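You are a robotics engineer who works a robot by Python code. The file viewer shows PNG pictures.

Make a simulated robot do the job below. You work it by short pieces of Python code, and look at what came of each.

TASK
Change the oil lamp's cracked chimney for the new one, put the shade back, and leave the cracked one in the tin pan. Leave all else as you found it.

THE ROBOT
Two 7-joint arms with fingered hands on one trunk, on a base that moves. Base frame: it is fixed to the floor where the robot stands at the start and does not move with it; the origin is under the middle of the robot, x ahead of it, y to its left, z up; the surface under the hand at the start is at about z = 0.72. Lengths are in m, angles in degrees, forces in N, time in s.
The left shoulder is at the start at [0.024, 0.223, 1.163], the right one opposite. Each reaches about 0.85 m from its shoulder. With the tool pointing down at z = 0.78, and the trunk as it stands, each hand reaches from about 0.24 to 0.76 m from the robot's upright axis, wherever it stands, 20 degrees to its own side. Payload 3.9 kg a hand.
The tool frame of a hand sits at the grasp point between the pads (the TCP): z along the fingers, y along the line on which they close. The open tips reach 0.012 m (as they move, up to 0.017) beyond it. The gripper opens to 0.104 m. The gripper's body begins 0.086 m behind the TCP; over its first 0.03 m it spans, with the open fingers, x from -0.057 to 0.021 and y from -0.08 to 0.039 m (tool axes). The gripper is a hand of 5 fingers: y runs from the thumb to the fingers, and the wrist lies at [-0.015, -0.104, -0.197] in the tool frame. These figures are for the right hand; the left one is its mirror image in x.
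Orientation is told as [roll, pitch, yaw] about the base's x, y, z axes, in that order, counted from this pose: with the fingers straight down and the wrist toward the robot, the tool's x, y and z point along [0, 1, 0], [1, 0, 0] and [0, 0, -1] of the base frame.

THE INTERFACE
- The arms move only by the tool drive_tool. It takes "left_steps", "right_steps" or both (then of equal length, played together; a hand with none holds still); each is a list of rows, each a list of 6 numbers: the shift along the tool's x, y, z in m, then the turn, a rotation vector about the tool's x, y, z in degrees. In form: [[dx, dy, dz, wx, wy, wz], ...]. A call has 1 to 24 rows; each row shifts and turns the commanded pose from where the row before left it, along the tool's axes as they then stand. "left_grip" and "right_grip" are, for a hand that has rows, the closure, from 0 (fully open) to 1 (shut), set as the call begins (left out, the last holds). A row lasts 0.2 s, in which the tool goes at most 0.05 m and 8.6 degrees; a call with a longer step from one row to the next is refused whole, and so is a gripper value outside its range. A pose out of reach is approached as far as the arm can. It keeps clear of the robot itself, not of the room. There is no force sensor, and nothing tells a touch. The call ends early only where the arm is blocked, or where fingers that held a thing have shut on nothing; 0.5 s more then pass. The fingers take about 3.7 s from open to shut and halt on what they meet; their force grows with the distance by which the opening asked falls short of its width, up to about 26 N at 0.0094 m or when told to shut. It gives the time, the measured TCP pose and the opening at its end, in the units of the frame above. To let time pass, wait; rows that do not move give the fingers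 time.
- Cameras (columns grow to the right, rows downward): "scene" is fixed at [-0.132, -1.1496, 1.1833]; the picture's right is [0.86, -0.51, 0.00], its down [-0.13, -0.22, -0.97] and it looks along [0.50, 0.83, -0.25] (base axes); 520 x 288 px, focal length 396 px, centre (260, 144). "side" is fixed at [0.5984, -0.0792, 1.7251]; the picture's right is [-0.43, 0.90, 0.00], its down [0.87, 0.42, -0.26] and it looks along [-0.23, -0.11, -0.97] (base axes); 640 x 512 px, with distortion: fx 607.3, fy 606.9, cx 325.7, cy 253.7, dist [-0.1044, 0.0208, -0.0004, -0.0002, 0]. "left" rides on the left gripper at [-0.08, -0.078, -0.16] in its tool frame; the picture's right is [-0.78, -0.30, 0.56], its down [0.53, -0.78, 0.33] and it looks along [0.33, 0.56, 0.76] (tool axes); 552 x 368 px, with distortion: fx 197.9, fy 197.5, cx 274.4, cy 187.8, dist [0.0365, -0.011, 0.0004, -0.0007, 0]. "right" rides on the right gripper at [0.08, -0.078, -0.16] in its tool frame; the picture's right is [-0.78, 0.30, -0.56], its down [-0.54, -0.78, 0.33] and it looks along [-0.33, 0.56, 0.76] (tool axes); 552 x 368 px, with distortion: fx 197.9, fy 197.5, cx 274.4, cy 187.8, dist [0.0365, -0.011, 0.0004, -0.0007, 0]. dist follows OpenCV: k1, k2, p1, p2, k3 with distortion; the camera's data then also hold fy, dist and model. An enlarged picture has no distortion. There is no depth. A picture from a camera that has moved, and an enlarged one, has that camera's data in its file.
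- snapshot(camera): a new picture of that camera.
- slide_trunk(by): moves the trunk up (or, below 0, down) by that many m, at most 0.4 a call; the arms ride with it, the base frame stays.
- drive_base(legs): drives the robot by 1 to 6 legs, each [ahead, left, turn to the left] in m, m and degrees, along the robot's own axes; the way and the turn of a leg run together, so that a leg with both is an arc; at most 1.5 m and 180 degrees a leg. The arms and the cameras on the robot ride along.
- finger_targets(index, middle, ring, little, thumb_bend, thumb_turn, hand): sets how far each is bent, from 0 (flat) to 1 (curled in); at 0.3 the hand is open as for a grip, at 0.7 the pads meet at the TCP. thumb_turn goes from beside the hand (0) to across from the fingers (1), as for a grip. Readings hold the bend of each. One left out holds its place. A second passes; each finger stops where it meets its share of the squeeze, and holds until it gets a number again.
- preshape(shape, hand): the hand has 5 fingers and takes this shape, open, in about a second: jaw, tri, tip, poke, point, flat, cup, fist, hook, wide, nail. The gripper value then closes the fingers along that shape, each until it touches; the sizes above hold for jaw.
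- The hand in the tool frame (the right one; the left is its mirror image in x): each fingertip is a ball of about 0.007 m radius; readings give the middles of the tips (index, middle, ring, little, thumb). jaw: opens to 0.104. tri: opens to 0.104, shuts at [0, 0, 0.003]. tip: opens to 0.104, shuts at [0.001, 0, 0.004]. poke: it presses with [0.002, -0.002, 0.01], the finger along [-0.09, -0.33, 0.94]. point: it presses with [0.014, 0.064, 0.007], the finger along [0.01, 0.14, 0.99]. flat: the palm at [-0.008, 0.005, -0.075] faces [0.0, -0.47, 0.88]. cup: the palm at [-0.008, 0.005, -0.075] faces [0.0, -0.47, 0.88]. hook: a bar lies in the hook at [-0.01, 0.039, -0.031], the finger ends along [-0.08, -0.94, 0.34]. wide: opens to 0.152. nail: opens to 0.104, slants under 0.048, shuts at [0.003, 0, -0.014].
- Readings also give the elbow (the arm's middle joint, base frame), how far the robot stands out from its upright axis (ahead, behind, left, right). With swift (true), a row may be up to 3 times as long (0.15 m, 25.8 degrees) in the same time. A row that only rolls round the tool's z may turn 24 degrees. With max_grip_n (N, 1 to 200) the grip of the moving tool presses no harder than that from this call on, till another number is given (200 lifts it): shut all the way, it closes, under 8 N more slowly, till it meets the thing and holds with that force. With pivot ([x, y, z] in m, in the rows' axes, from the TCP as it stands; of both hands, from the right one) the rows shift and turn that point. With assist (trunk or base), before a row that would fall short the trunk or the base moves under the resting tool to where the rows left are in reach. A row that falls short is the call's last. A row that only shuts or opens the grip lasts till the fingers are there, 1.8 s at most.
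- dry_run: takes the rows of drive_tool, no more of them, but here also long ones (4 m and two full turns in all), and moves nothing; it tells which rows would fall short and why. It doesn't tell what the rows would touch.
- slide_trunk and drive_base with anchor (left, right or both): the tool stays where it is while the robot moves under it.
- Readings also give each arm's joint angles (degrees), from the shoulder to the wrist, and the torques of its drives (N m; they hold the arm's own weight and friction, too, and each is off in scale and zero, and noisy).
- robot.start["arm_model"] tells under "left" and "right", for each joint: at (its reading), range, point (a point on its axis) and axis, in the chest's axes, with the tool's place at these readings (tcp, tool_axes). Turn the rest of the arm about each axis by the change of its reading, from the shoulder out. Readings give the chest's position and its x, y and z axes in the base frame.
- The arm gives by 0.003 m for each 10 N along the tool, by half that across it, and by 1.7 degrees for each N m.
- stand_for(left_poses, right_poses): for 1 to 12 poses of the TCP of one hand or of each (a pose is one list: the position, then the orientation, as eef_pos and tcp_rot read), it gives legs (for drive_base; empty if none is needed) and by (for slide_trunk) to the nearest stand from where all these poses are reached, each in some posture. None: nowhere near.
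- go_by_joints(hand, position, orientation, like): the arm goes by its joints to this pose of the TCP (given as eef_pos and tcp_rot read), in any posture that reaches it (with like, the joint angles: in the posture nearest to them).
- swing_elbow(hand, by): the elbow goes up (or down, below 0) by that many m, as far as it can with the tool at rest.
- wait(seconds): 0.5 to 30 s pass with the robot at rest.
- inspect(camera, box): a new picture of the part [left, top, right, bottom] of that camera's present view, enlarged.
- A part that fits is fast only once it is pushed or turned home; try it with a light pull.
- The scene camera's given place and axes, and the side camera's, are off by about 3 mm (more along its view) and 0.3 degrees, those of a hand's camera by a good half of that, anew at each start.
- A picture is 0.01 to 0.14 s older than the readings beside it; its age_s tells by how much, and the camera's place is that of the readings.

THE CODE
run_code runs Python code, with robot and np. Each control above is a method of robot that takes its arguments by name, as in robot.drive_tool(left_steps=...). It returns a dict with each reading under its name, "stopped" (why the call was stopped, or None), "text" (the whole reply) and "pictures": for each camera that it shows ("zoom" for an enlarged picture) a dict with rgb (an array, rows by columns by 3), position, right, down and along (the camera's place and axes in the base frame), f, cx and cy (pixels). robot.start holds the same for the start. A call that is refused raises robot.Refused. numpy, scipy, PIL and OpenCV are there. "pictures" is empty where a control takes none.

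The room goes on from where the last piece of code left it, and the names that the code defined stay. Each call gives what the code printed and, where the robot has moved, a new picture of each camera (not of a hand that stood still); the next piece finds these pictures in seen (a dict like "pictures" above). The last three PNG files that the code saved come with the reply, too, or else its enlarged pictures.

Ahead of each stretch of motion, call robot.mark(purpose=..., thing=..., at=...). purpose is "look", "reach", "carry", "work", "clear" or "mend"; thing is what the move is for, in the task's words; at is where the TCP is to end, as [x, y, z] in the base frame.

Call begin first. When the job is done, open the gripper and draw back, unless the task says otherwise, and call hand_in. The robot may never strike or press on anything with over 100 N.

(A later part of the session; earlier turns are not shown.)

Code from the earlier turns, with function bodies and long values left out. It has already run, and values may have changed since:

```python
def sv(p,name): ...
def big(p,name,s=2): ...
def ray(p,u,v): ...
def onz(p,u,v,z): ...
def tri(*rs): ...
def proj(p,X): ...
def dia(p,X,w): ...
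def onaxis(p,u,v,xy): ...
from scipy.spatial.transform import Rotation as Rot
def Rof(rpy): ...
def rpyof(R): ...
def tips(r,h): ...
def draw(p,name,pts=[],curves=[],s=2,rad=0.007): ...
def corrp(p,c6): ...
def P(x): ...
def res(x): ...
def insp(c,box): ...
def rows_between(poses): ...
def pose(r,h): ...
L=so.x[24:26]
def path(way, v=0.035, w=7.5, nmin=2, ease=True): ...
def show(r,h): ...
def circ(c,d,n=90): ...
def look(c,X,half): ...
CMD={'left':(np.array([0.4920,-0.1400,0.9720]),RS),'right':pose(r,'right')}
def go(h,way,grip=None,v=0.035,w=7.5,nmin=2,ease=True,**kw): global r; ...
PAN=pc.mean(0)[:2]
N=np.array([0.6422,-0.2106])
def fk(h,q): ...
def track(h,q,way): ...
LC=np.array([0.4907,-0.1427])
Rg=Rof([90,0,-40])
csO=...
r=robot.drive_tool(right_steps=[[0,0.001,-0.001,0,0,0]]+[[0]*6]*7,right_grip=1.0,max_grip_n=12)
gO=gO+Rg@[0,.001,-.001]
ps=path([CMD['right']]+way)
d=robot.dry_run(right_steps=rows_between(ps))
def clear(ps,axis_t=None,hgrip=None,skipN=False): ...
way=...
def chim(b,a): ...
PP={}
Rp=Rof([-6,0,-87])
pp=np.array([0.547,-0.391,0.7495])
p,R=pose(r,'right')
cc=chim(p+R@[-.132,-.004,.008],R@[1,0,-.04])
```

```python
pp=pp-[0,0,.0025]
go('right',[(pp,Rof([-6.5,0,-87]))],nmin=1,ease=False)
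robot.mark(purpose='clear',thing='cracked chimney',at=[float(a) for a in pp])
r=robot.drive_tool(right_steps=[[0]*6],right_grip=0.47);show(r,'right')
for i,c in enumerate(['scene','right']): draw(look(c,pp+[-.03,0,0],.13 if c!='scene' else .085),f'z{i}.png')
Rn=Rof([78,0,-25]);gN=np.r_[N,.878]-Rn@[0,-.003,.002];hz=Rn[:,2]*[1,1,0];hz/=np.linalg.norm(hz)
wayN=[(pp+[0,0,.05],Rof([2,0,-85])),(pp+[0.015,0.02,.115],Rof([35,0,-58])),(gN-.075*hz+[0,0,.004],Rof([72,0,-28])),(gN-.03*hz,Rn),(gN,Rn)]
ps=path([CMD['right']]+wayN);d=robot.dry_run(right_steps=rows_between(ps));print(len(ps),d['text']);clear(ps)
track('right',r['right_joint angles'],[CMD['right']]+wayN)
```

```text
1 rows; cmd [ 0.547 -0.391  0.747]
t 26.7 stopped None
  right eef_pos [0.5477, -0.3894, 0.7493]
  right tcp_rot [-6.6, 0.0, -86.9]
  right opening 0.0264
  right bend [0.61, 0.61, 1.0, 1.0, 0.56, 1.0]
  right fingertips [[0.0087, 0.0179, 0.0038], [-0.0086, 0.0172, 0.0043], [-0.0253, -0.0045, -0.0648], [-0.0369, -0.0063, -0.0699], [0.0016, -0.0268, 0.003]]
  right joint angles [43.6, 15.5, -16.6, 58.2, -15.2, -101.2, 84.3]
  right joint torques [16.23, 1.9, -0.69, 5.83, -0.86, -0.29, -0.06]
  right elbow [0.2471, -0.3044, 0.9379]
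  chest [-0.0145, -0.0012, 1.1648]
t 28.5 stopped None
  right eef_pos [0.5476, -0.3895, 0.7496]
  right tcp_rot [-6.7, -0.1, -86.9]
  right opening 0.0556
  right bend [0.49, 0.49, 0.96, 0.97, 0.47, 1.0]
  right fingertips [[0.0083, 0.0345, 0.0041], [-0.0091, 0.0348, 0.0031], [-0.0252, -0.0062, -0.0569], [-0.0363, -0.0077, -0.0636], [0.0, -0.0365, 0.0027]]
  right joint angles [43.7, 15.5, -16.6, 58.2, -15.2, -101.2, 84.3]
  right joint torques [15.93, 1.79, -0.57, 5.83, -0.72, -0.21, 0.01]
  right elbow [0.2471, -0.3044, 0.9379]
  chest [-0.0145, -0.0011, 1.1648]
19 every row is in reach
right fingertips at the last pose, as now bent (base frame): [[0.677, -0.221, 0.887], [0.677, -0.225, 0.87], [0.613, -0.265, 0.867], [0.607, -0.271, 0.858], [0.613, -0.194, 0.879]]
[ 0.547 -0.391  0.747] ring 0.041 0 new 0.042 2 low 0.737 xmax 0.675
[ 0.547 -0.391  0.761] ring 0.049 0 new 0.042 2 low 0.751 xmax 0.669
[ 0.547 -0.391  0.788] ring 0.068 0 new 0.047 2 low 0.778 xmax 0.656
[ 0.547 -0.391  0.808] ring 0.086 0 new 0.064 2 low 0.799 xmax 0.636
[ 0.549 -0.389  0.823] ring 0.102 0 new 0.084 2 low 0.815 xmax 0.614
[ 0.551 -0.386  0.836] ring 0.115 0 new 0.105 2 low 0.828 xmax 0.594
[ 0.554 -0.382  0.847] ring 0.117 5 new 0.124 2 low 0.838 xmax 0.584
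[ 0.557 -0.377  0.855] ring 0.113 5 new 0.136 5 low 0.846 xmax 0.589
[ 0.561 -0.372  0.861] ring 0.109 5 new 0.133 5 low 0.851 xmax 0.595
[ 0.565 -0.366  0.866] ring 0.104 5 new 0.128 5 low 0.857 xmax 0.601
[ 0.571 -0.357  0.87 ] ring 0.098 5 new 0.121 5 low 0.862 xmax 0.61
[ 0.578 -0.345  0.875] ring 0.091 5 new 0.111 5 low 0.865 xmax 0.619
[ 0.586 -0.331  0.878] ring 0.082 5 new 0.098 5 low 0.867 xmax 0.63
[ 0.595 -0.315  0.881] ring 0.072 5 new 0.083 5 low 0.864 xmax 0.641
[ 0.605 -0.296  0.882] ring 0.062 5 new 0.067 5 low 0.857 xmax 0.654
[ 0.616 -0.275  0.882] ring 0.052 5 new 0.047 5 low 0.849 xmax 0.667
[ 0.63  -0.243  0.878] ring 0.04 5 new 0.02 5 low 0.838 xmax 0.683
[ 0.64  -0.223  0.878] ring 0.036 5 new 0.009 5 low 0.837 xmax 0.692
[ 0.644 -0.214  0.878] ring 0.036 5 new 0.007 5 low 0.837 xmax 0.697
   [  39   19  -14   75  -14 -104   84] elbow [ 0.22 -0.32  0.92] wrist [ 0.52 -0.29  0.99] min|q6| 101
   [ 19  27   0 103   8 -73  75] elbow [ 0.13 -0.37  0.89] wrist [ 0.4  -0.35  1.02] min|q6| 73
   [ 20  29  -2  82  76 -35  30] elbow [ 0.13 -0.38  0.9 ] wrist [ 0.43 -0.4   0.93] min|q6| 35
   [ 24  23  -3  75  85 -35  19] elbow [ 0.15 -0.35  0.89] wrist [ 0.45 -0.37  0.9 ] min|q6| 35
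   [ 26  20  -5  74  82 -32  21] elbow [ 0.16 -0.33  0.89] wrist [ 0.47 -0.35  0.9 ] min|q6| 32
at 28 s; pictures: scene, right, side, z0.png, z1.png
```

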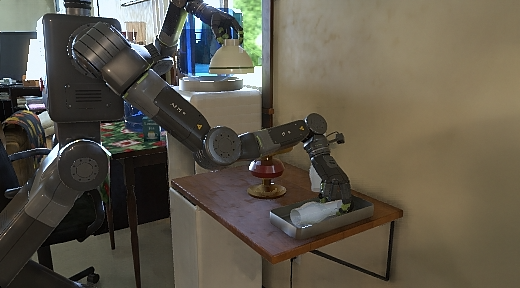

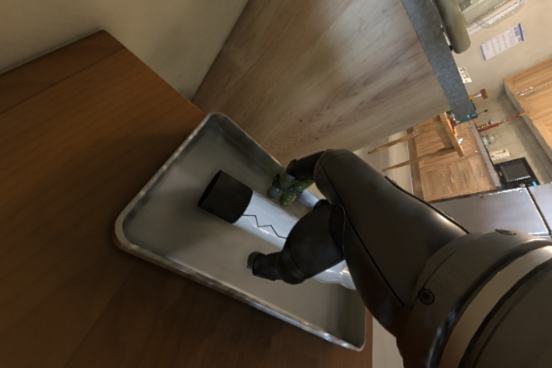

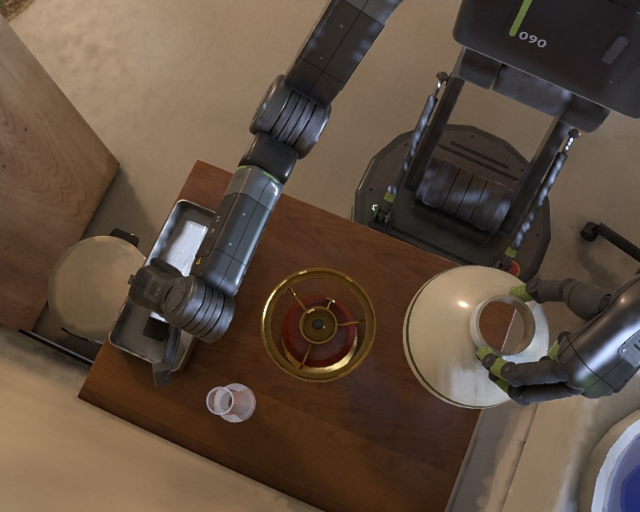

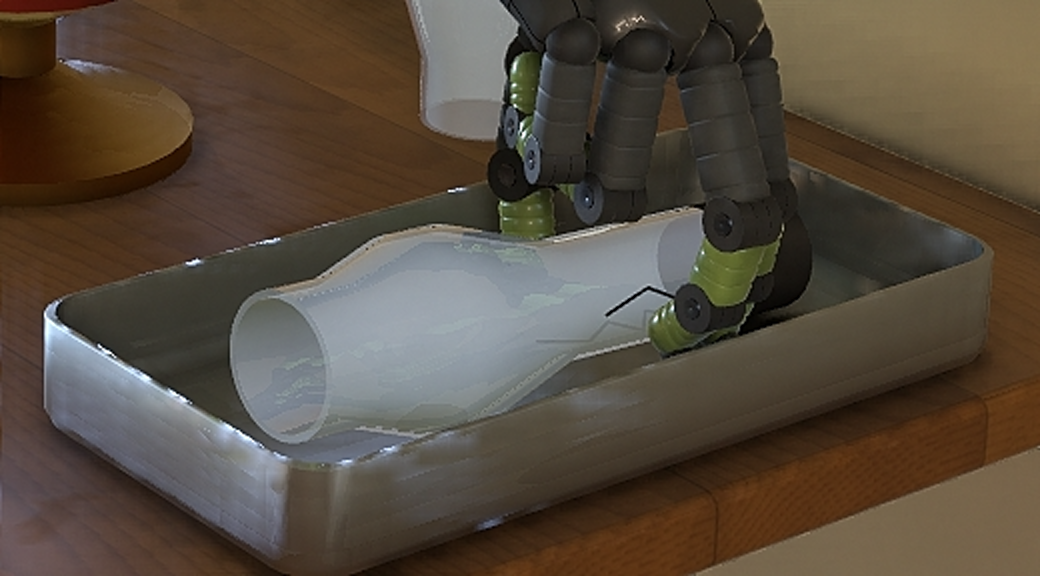

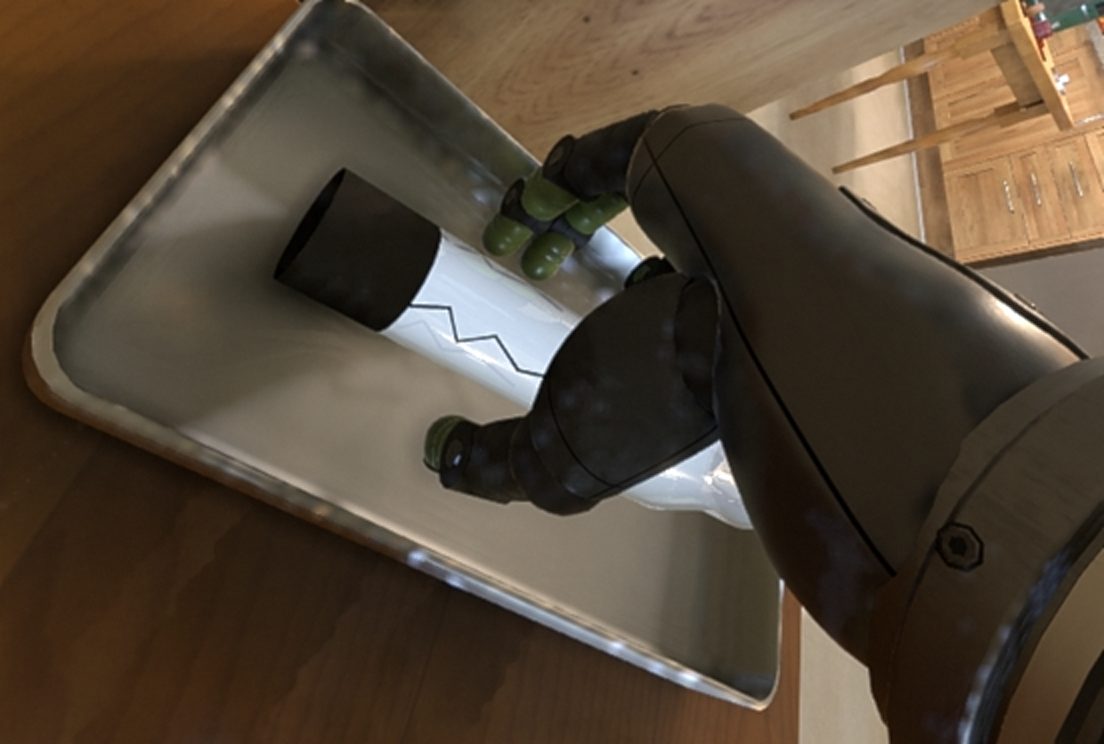

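```python
CMD['right']=(CMD['right'][0]+[.0003,.0015,.001],CMD['right'][1])
Rn=Rof([80,0,-30]);gN=np.r_[N,.872]-Rn@[0,-.003,.002];hz=Rn[:,2]*[1,1,0];hz/=np.linalg.norm(hz)
wayN=[(pp+[0,0.002,.05],Rof([0,0,-85])),(pp+[0.012,0.02,.115],Rof([35,0,-60])),(gN-.075*hz+[0,0,.004],Rof([74,0,-33])),(gN-.03*hz,Rn),(gN,Rn)]
robot.mark(purpose='reach',thing='new chimney',at=[float(a) for a in gN])
go('right',wayN,grip=0.35)
csN=chim([*N,.72],[0,0,1])+[circ([*N,.872],.036)]
for i,c in enumerate(['scene','side','right']): draw(look(c,gN+[0,0,-.04 if c=='scene' else 0],.125 if c=='scene' else .09),f'z{i}.png',tips(r,'right')[[0,1,4]],csN)
```

```text
18 rows; cmd [ 0.6438 -0.2138  0.8723]
t 32.5 stopped None
  right eef_pos [0.6428, -0.2136, 0.8726]
  right tcp_rot [79.9, 0.0, -30.1]
  right opening 0.07
  right bend [0.44, 0.44, 0.95, 0.96, 0.43, 0.99]
  right fingertips [[0.0077, 0.0416, 0.0042], [-0.0092, 0.0401, 0.0047], [-0.0251, -0.0072, -0.0548], [-0.0362, -0.0088, -0.0622], [-0.0001, -0.0408, 0.0036]]
  right joint angles [23.8, 23.2, -11.2, 76.9, 80.1, -21.7, 28.9]
  right joint torques [12.97, 3.36, 0.85, 6.63, 0.28, 0.69, -0.03]
  right elbow [0.1533, -0.3488, 0.8868]
  chest [-0.0148, -0.001, 1.1651]
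at 32 s; pictures: scene, right, side, z0.png, z1.png, z2.png
```

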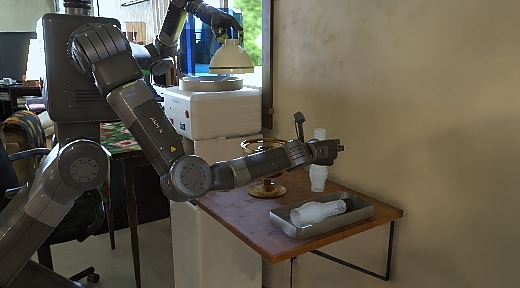

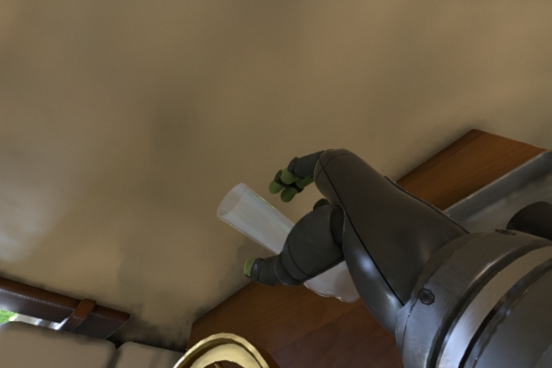

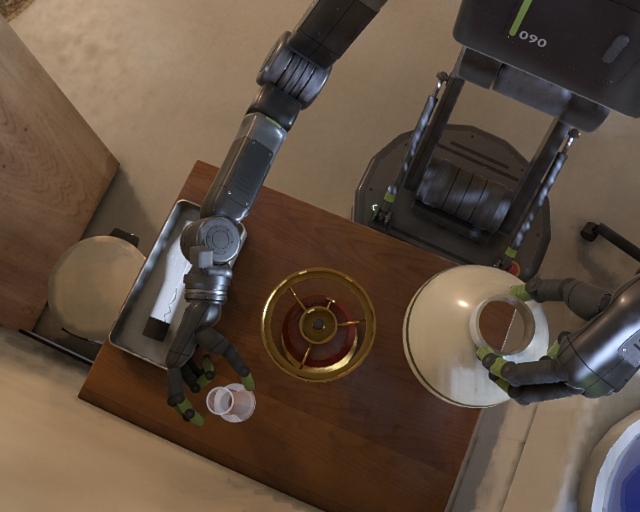

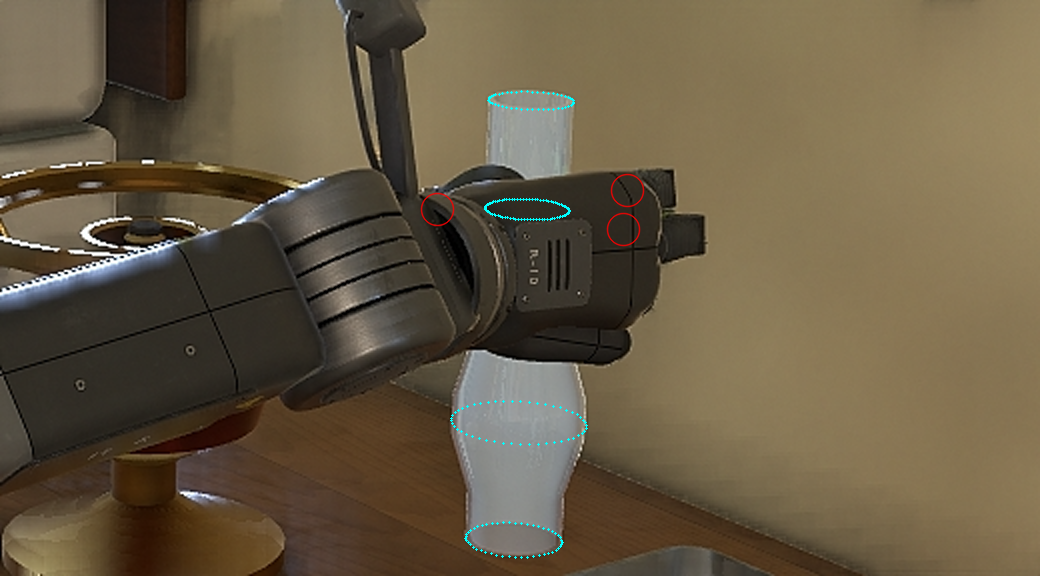

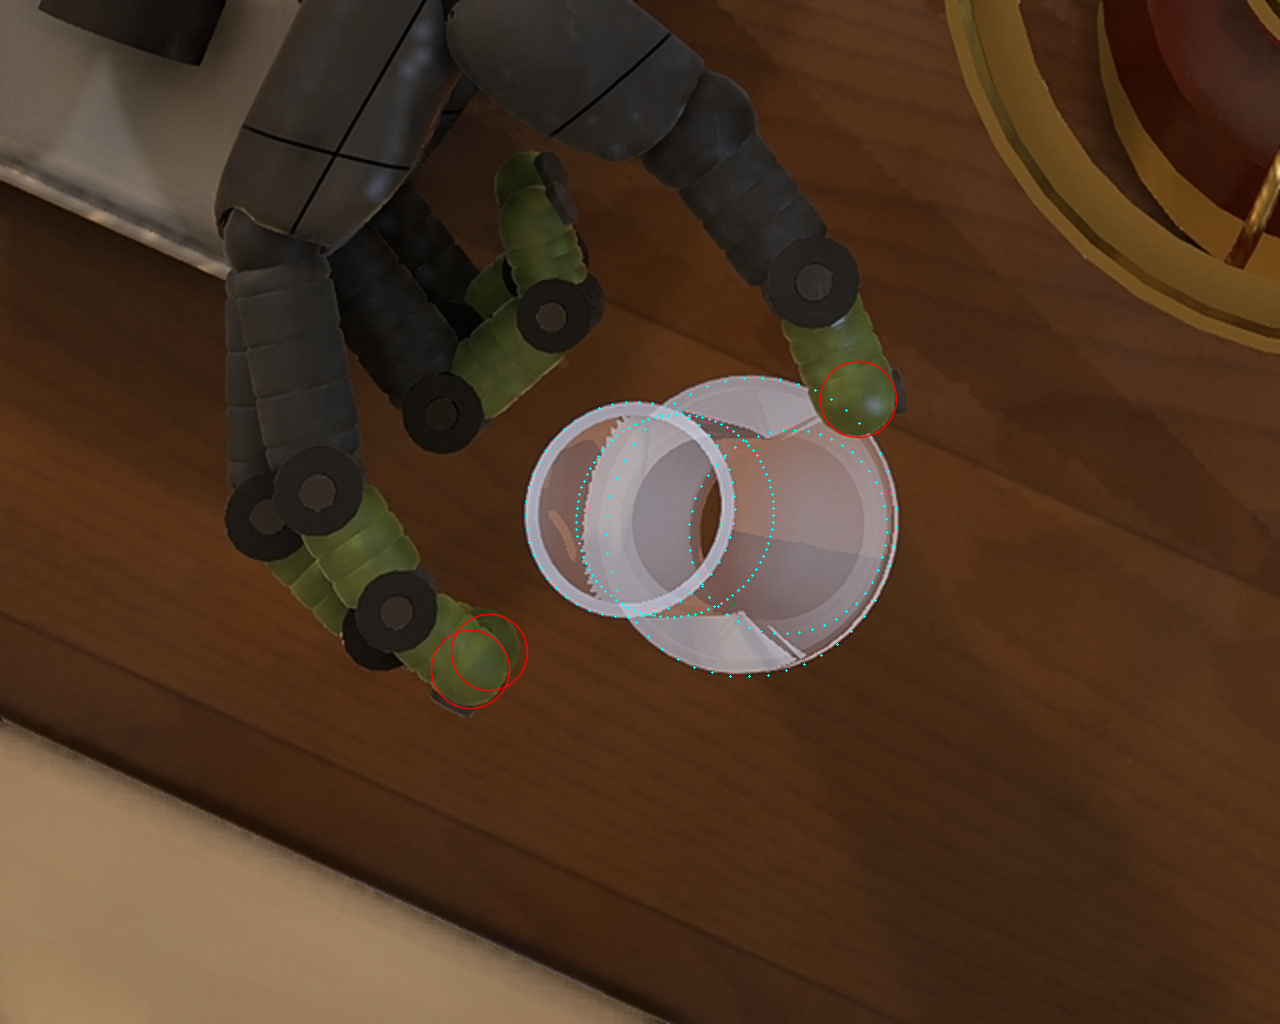

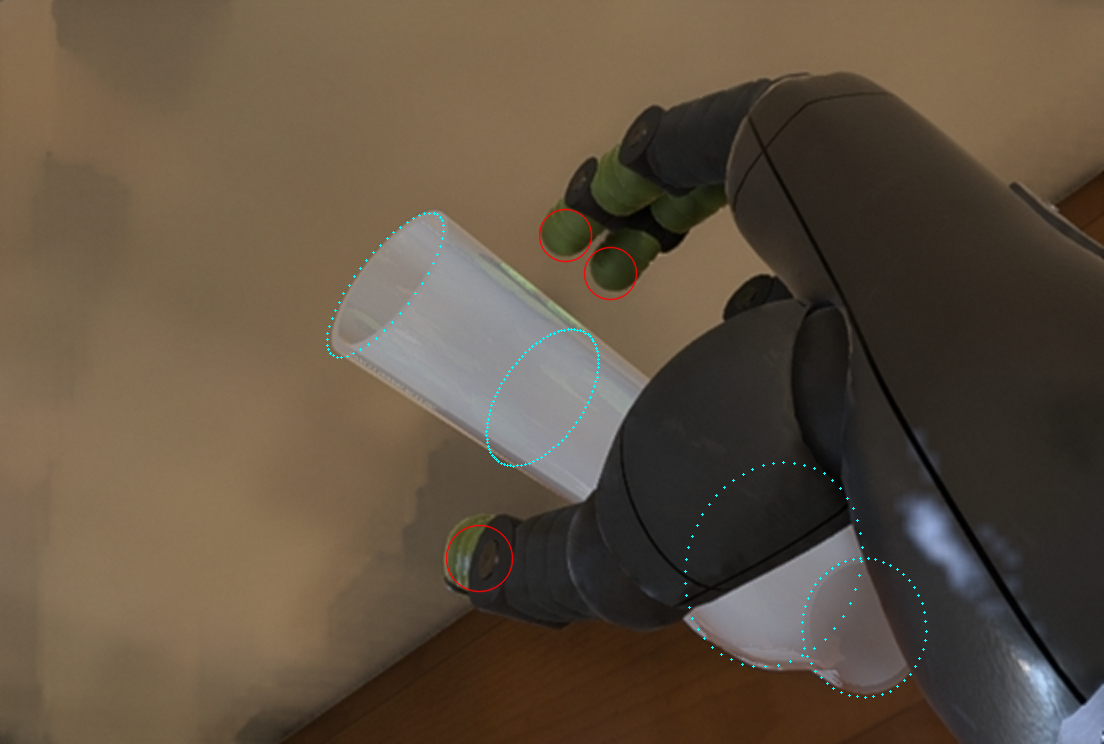

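```python
r=robot.drive_tool(right_steps=[[0]*6],right_grip=1.0,max_grip_n=12);show(r,'right')
for i,c in enumerate(['scene','side','right']): draw(look(c,gN+[0,0,-.04 if c=='scene' else 0],.125 if c=='scene' else .09),f'z{i}.png',tips(r,'right')[[0,1,4]],csN)
Ri=Rof([80,0,-38]);gI=np.r_[L,.872+.1305]-Ri@[0,-.003,.002]
wayI=[(gN+[0,0,.06],Rn),(gN+[-.01,.004,.15],Rof([80,0,-32])),(gN+[-.05,.022,.188],Rof([80,0,-34])),(gI+[0.035,-.016,.055],Ri),(gI+[0,0,.032],Ri)]
ps=path([CMD['right']]+wayI,v=.03);d=robot.dry_run(right_steps=rows_between(ps+[(gI,Ri)]));print(len(ps),d['text']);clear(ps,Rn[2],.152)
```

```text
t 35.2 stopped None
  right eef_pos [0.6427, -0.2136, 0.8723]
  right tcp_rot [79.8, 0.1, -30.0]
  right opening 0.0277
  right bend [0.63, 0.63, 0.99, 1.0, 0.55, 1.0]
  right fingertips [[0.009, 0.0163, 0.0043], [-0.0086, 0.0175, 0.0043], [-0.0241, -0.0072, -0.0611], [-0.0357, -0.0073, -0.0674], [0.0007, -0.0282, 0.0025]]
  right joint angles [23.8, 23.3, -11.2, 76.9, 79.8, -21.7, 29.1]
  right joint torques [12.94, 3.81, 1.09, 6.82, 0.38, 0.58, -0.08]
  right elbow [0.1533, -0.3488, 0.8868]
  chest [-0.0148, -0.001, 1.1651]
14 every row is in reach
right fingertips at the last pose, as now bent (base frame): [[0.508, -0.151, 1.011], [0.506, -0.154, 0.994], [0.446, -0.192, 0.99], [0.441, -0.199, 0.98], [0.471, -0.126, 1.003]]
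[ 0.644 -0.214  0.872] ring 0.035 5 new -0.044 8 low 0.698 xmax 0.693
[ 0.644 -0.214  0.883] ring 0.037 5 new -0.044 8 low 0.709 xmax 0.693
[ 0.644 -0.214  0.905] ring 0.045 5 new -0.046 8 low 0.731 xmax 0.693
[ 0.644 -0.214  0.934] ring 0.062 8 new -0.046 8 low 0.76 xmax 0.693
[ 0.642 -0.213  0.965] ring 0.054 8 new -0.047 8 low 0.791 xmax 0.691
[ 0.639 -0.212  0.996] ring 0.054 8 new -0.046 8 low 0.822 xmax 0.687
[ 0.634 -0.21   1.022] ring 0.052 7 new -0.04 8 low 0.848 xmax 0.682
[ 0.617 -0.203  1.048] ring 0.039 7 new -0.016 7 low 0.874 xmax 0.664
[ 0.593 -0.191  1.06 ] ring 0.023 7 new 0.011 7 low 0.886 xmax 0.639
[ 0.567 -0.18   1.06 ] ring 0.009 7 new 0.04 7 low 0.886 xmax 0.612
[ 0.538 -0.167  1.059] ring 0.014 7 new 0.07 8 low 0.885 xmax 0.582
[ 0.513 -0.156  1.053] ring 0.013 7 new 0.095 8 low 0.879 xmax 0.557
[ 0.499 -0.149  1.041] ring 0.005 7 new 0.108 8 low 0.867 xmax 0.542
[ 0.492 -0.146  1.035] ring 0.003 7 new 0.114 8 low 0.861 xmax 0.535
at 35 s; pictures: scene, right, side, z0.png, z1.png, z2.png
```

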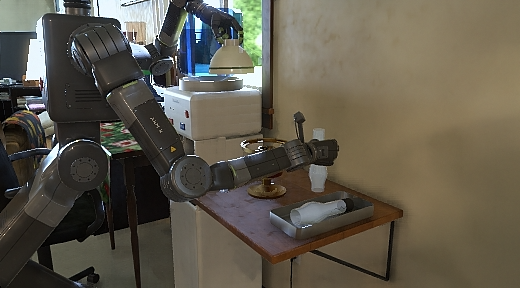

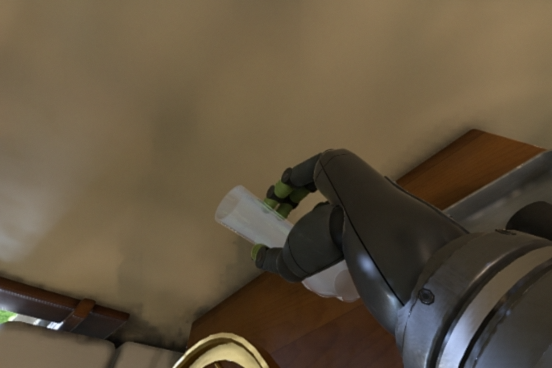

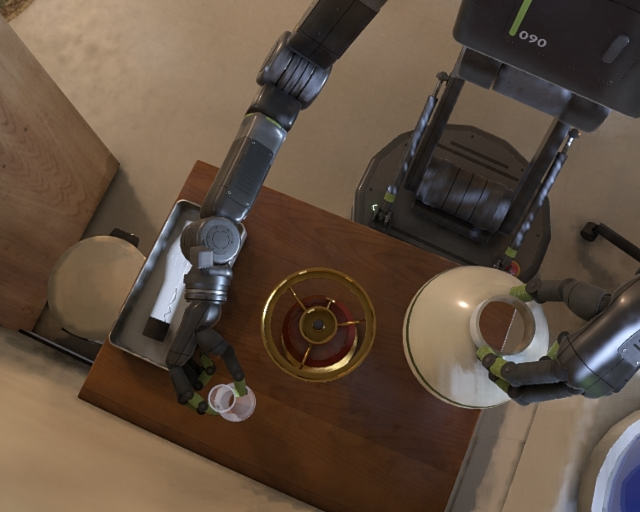

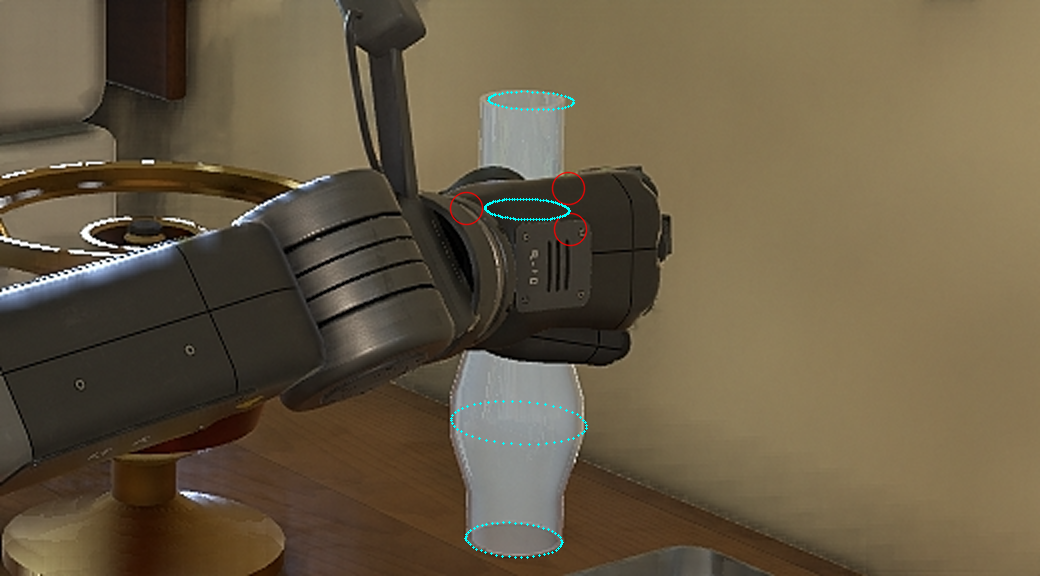

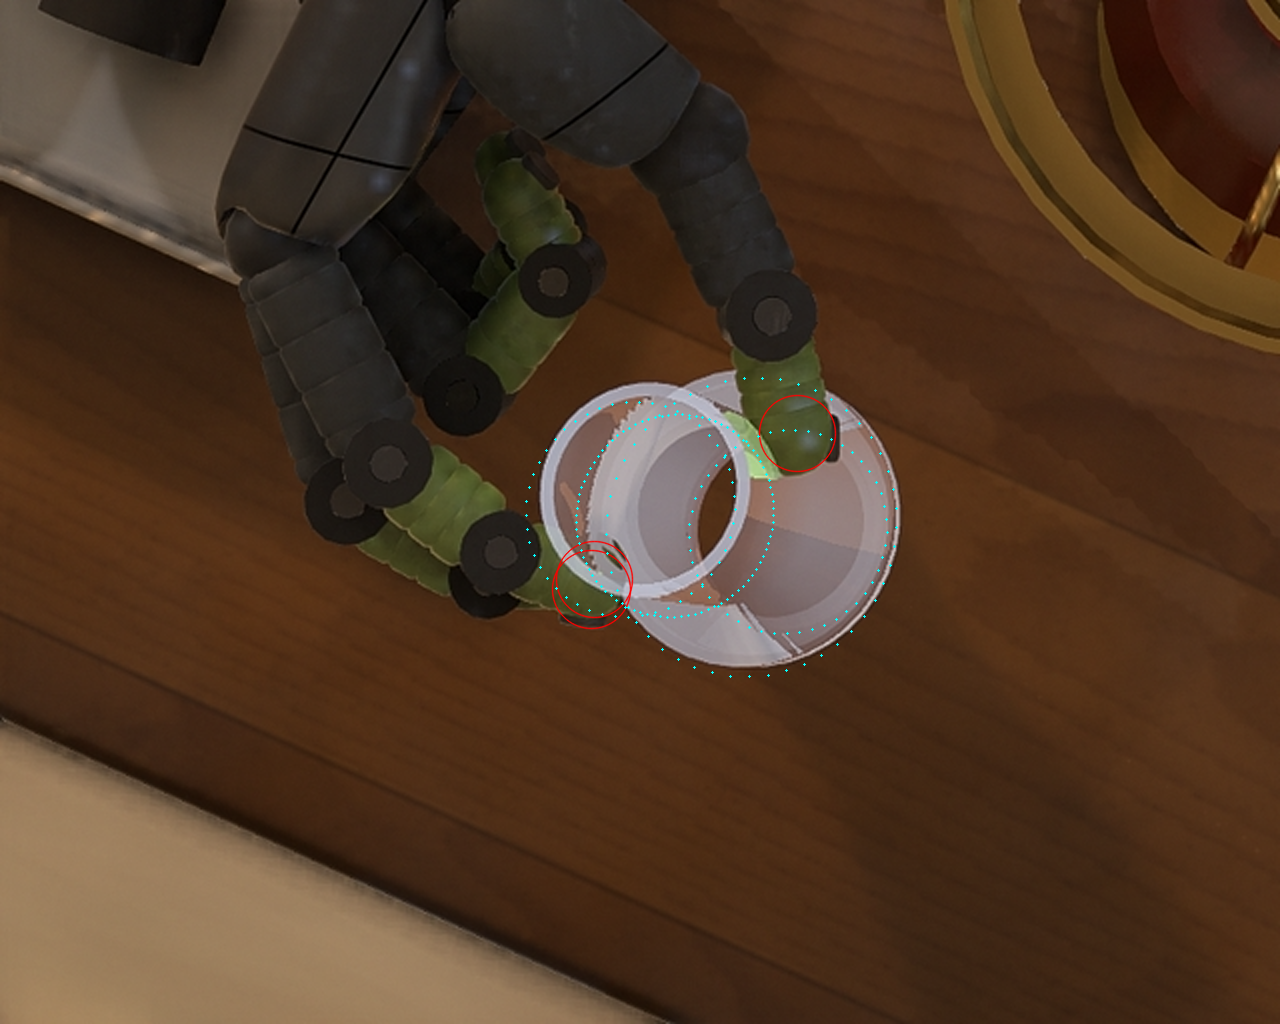

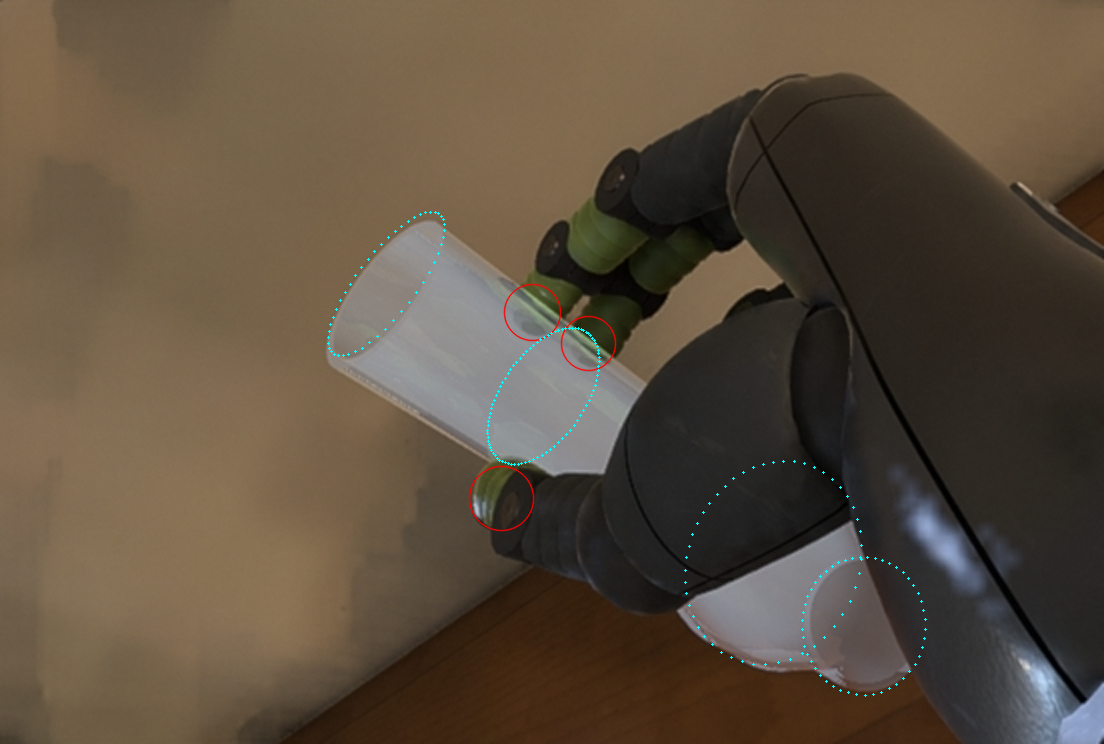

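```python
gI=np.r_[L,.872+.1305]-Ri@[0,-.0045,.002]
wayI=[(gN+[0,0,.06],Rn),(gN+[-.01,.004,.15],Rof([80,0,-32])),(gN+[-.05,.022,.19],Rof([80,0,-34])),(gI+[0.035,-.016,.057],Ri),(gI+[0,0,.03],Ri)]
robot.mark(purpose='carry',thing='new chimney',at=[float(a) for a in gI])
gal_side=look('side',[*L,.865],.06);gal_left=look('left',[*L,.865],.08)
go('right',wayI,v=.03)
csI=chim([*L,.8505+.03],[0,0,1])+[circ([*L,.8652],.0545),circ([*L,.8652],.0477)]
for i,c in enumerate(['scene','side','left']): PP[c]=look(c,[*L,.885] if c!='side' else [*L,.95],.07);draw(PP[c],f'z{i}.png',[],csI)
```

```text
13 rows; cmd [ 0.4933 -0.1467  1.0328]
t 38.4 stopped None
  right eef_pos [0.492, -0.1453, 1.0343]
  right tcp_rot [80.2, 0.1, -37.7]
  right opening 0.0275
  right bend [0.63, 0.63, 1.0, 1.0, 0.55, 1.0]
  right fingertips [[0.009, 0.0163, 0.0043], [-0.0086, 0.0175, 0.0043], [-0.025, -0.0047, -0.065], [-0.037, -0.005, -0.0695], [0.0007, -0.0282, 0.0025]]
  right joint angles [8.2, 12.0, -3.1, 133.5, 17.4, -55.0, 84.6]
  right joint torques [8.38, 1.21, -0.77, 5.77, 0.07, 1.25, -0.04]
  right elbow [0.0758, -0.29, 0.8469]
  chest [-0.0152, 0.0003, 1.1642]
at 38 s; pictures: scene, right, side, z0.png, z1.png, z2.png
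```

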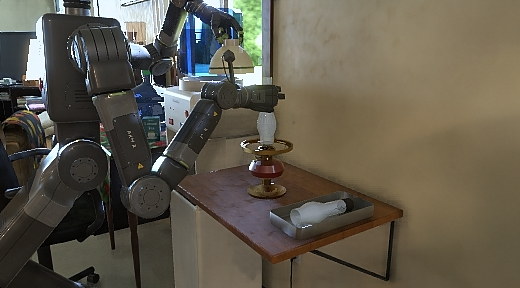

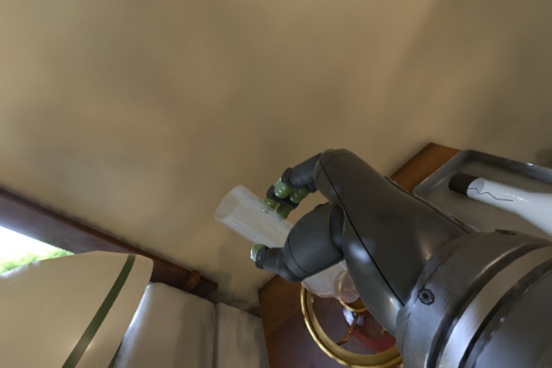

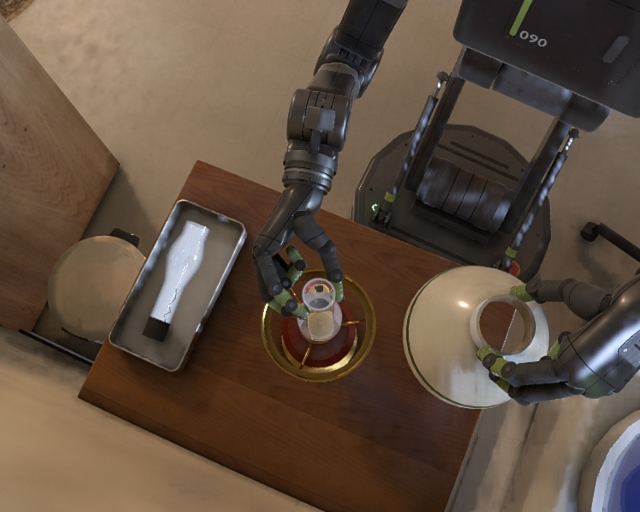

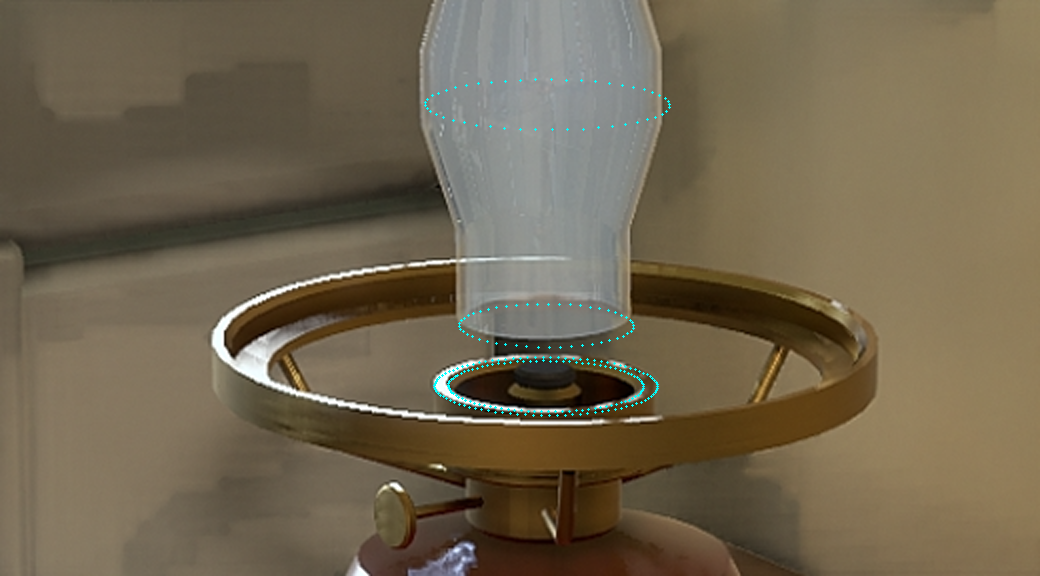

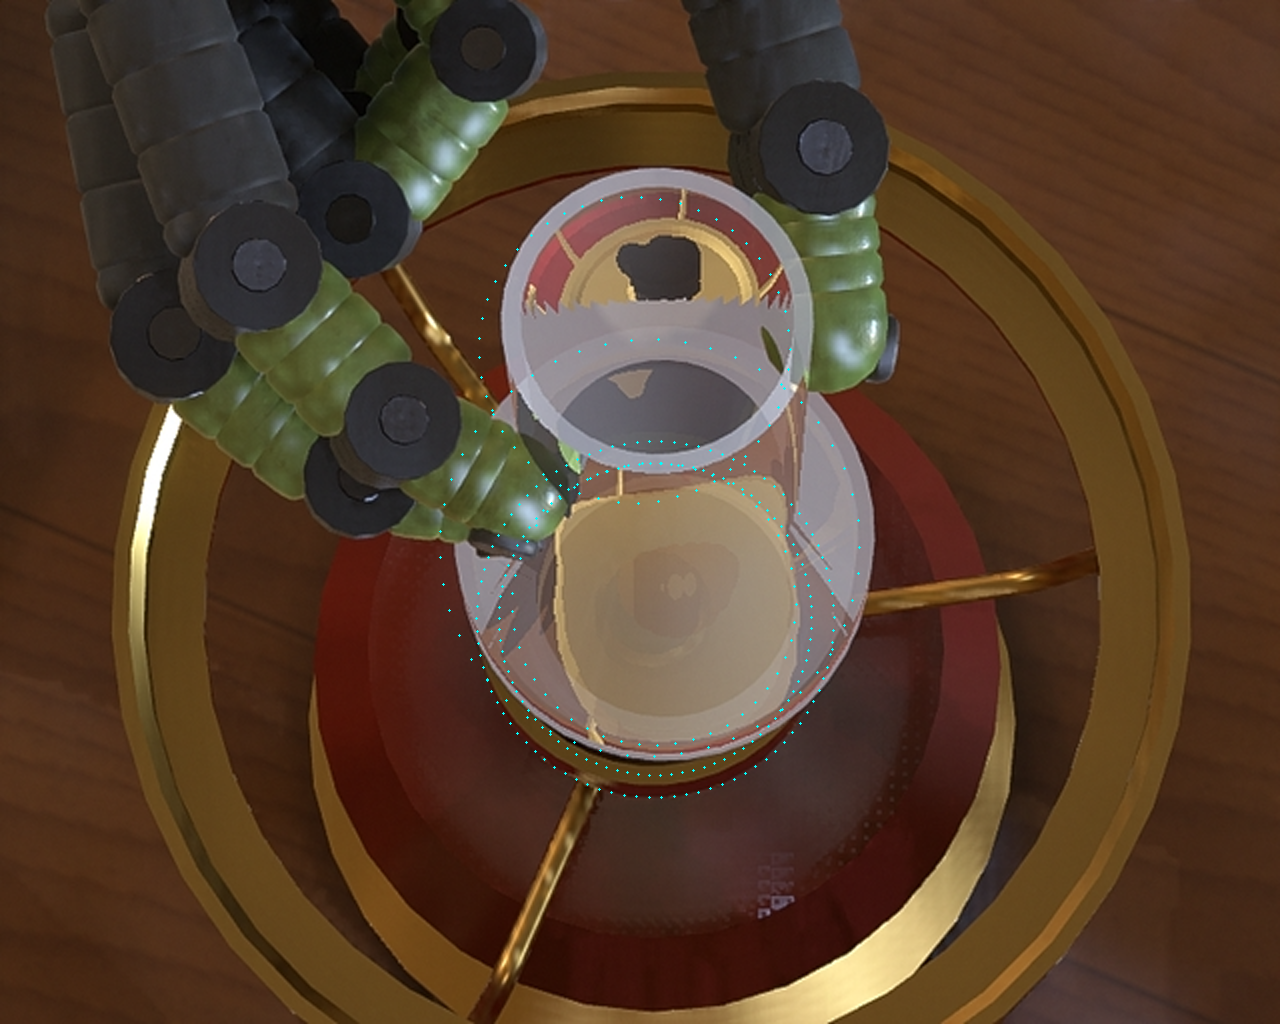

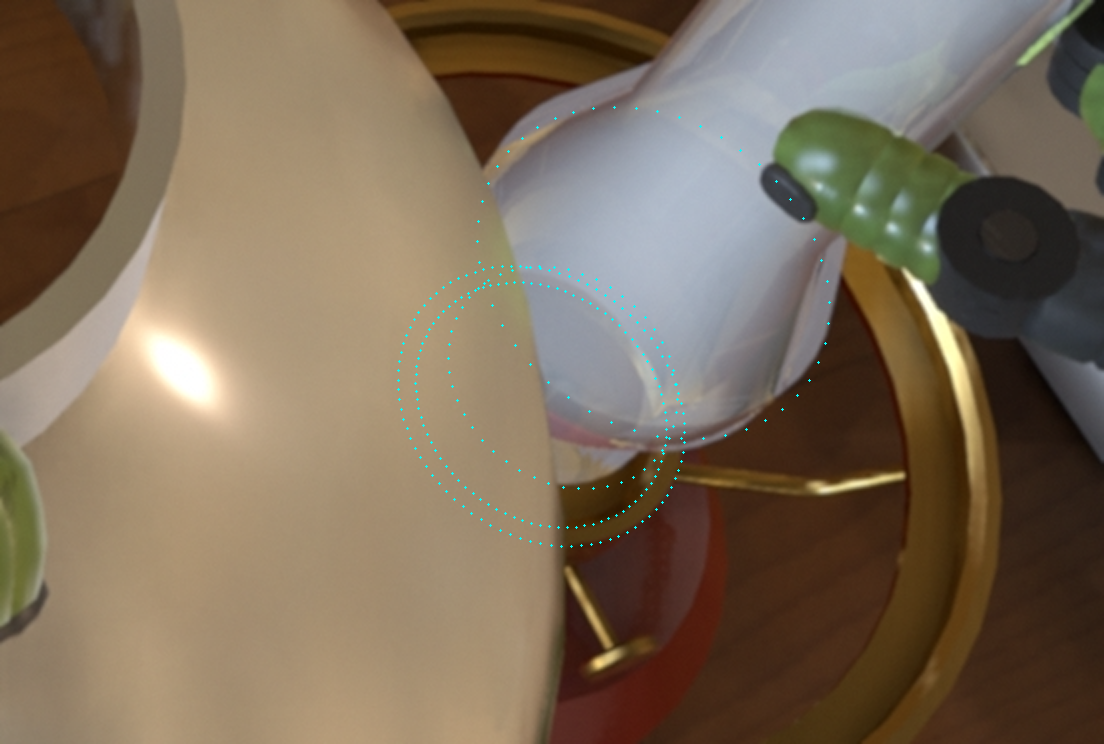

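```python
draw(gal_side,'z0.png',[],[circ([*L,.8652],.0545),circ([*L,.8652],.0477)])
t1=look('scene',[*L,1.05],.07);draw(t1,'z1.png',[],csI)
t2=look('right',[*L,.875],.05);draw(t2,'z2.png',[],csI)
print(onz(PP['side'],658/2,320/2,1.0825),onz(PP['side'],665/2,554/2,.9375))
```

```text
[ 0.4871 -0.1412  1.0825] [ 0.4914 -0.1397  0.9375]
at 38 s; pictures: z0.png, z1.png, z2.png
```

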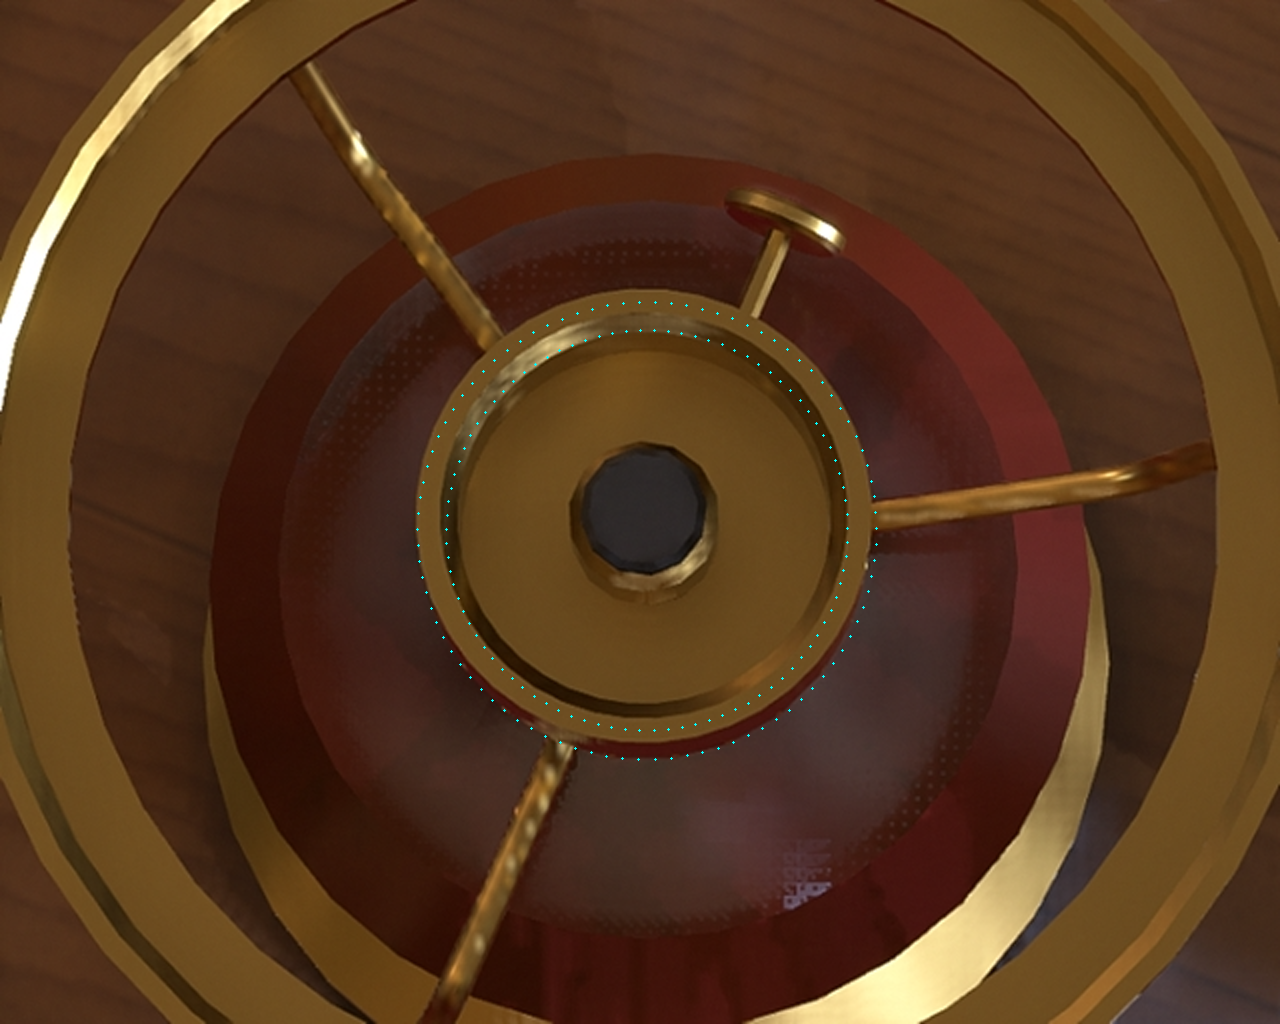

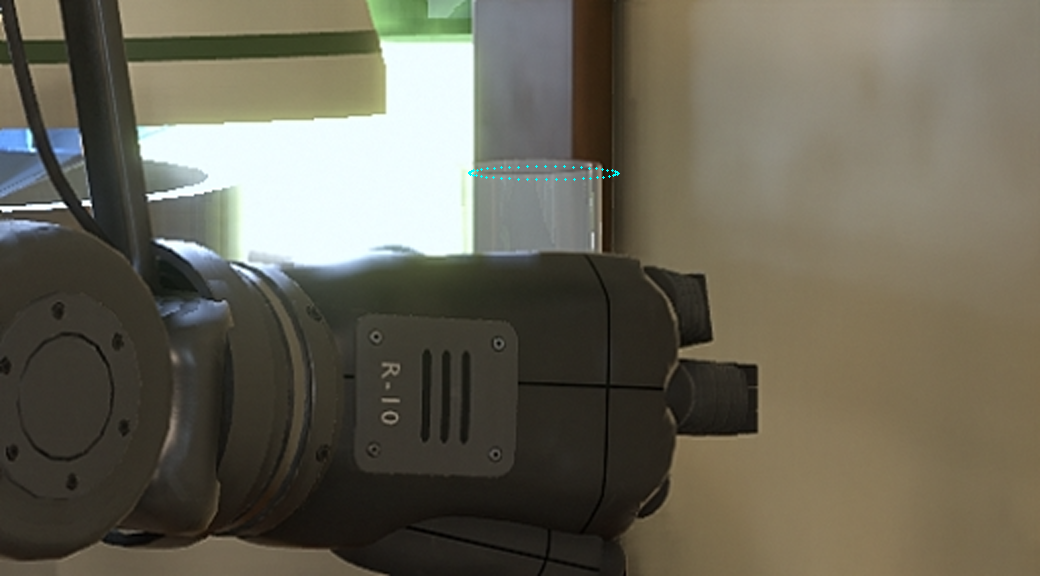

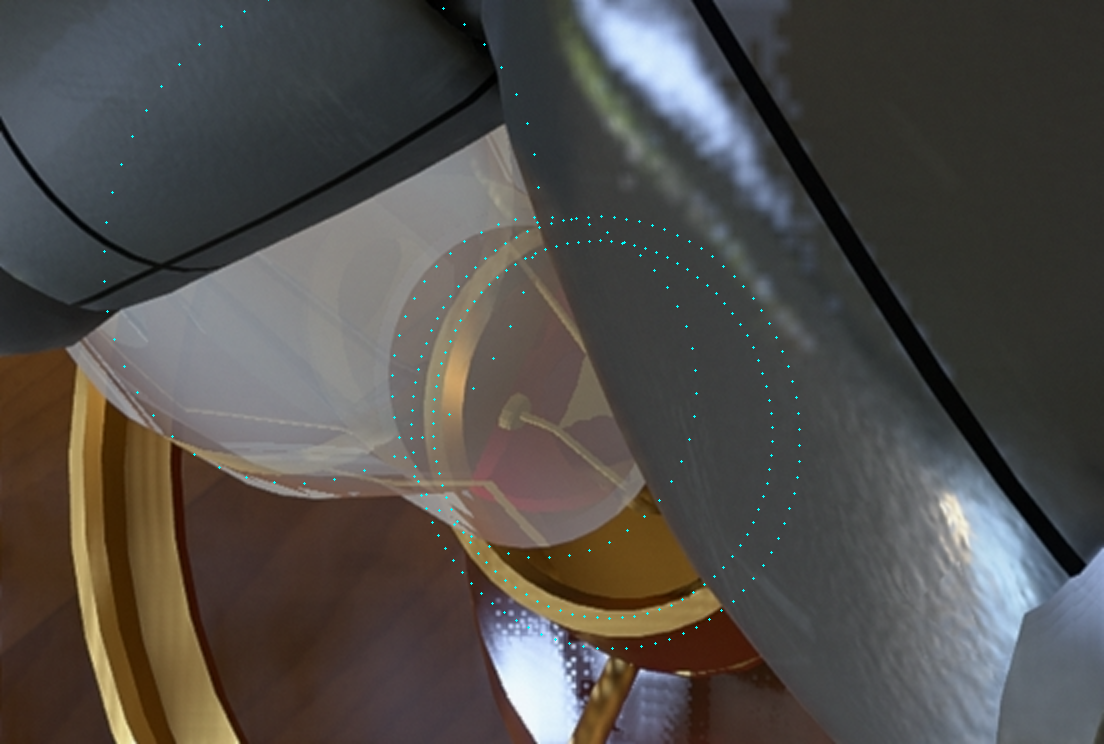

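```python
Ri2=Rot.from_rotvec([-0.3,1.2,0],degrees=True).as_matrix()@Ri
gI2=gI+[0.0019,-0.0018,0]
go('right',[(gI2+[0,0,.0175],Ri2)],v=.008,nmin=2,ease=False)
Ls=np.array([0.4897,-0.1433])
csI=chim([*Ls,.8505+.018],[0,0,1])+[circ([*Ls,.8652],.0542)]
for i,c in enumerate(['scene','side','right']): PP[c]=look(c,[*L,.885] if c!='side' else [*L,.95],.07 if c=='scene' else .055);draw(PP[c],f'z{i}.png',[],csI)
```

```text
2 rows; cmd [ 0.4952 -0.1485  1.0203]
t 39.3 stopped None
  right eef_pos [0.4948, -0.1471, 1.0192]
  right tcp_rot [78.9, 0.7, -38.0]
  right opening 0.0275
  right bend [0.63, 0.63, 1.0, 1.0, 0.55, 1.0]
  right fingertips [[0.009, 0.0163, 0.0043], [-0.0086, 0.0175, 0.0043], [-0.025, -0.0047, -0.065], [-0.037, -0.005, -0.0695], [0.0007, -0.0282, 0.0025]]
  right joint angles [7.5, 12.0, -3.3, 132.3, 17.0, -54.4, 84.2]
  right joint torques [8.34, 0.39, -0.83, 6.36, -0.1, 1.19, 0.01]
  right elbow [0.0719, -0.2906, 0.844]
  chest [-0.0151, 0.0002, 1.1642]
at 39 s; pictures: scene, right, side, z0.png, z1.png, z2.png
```

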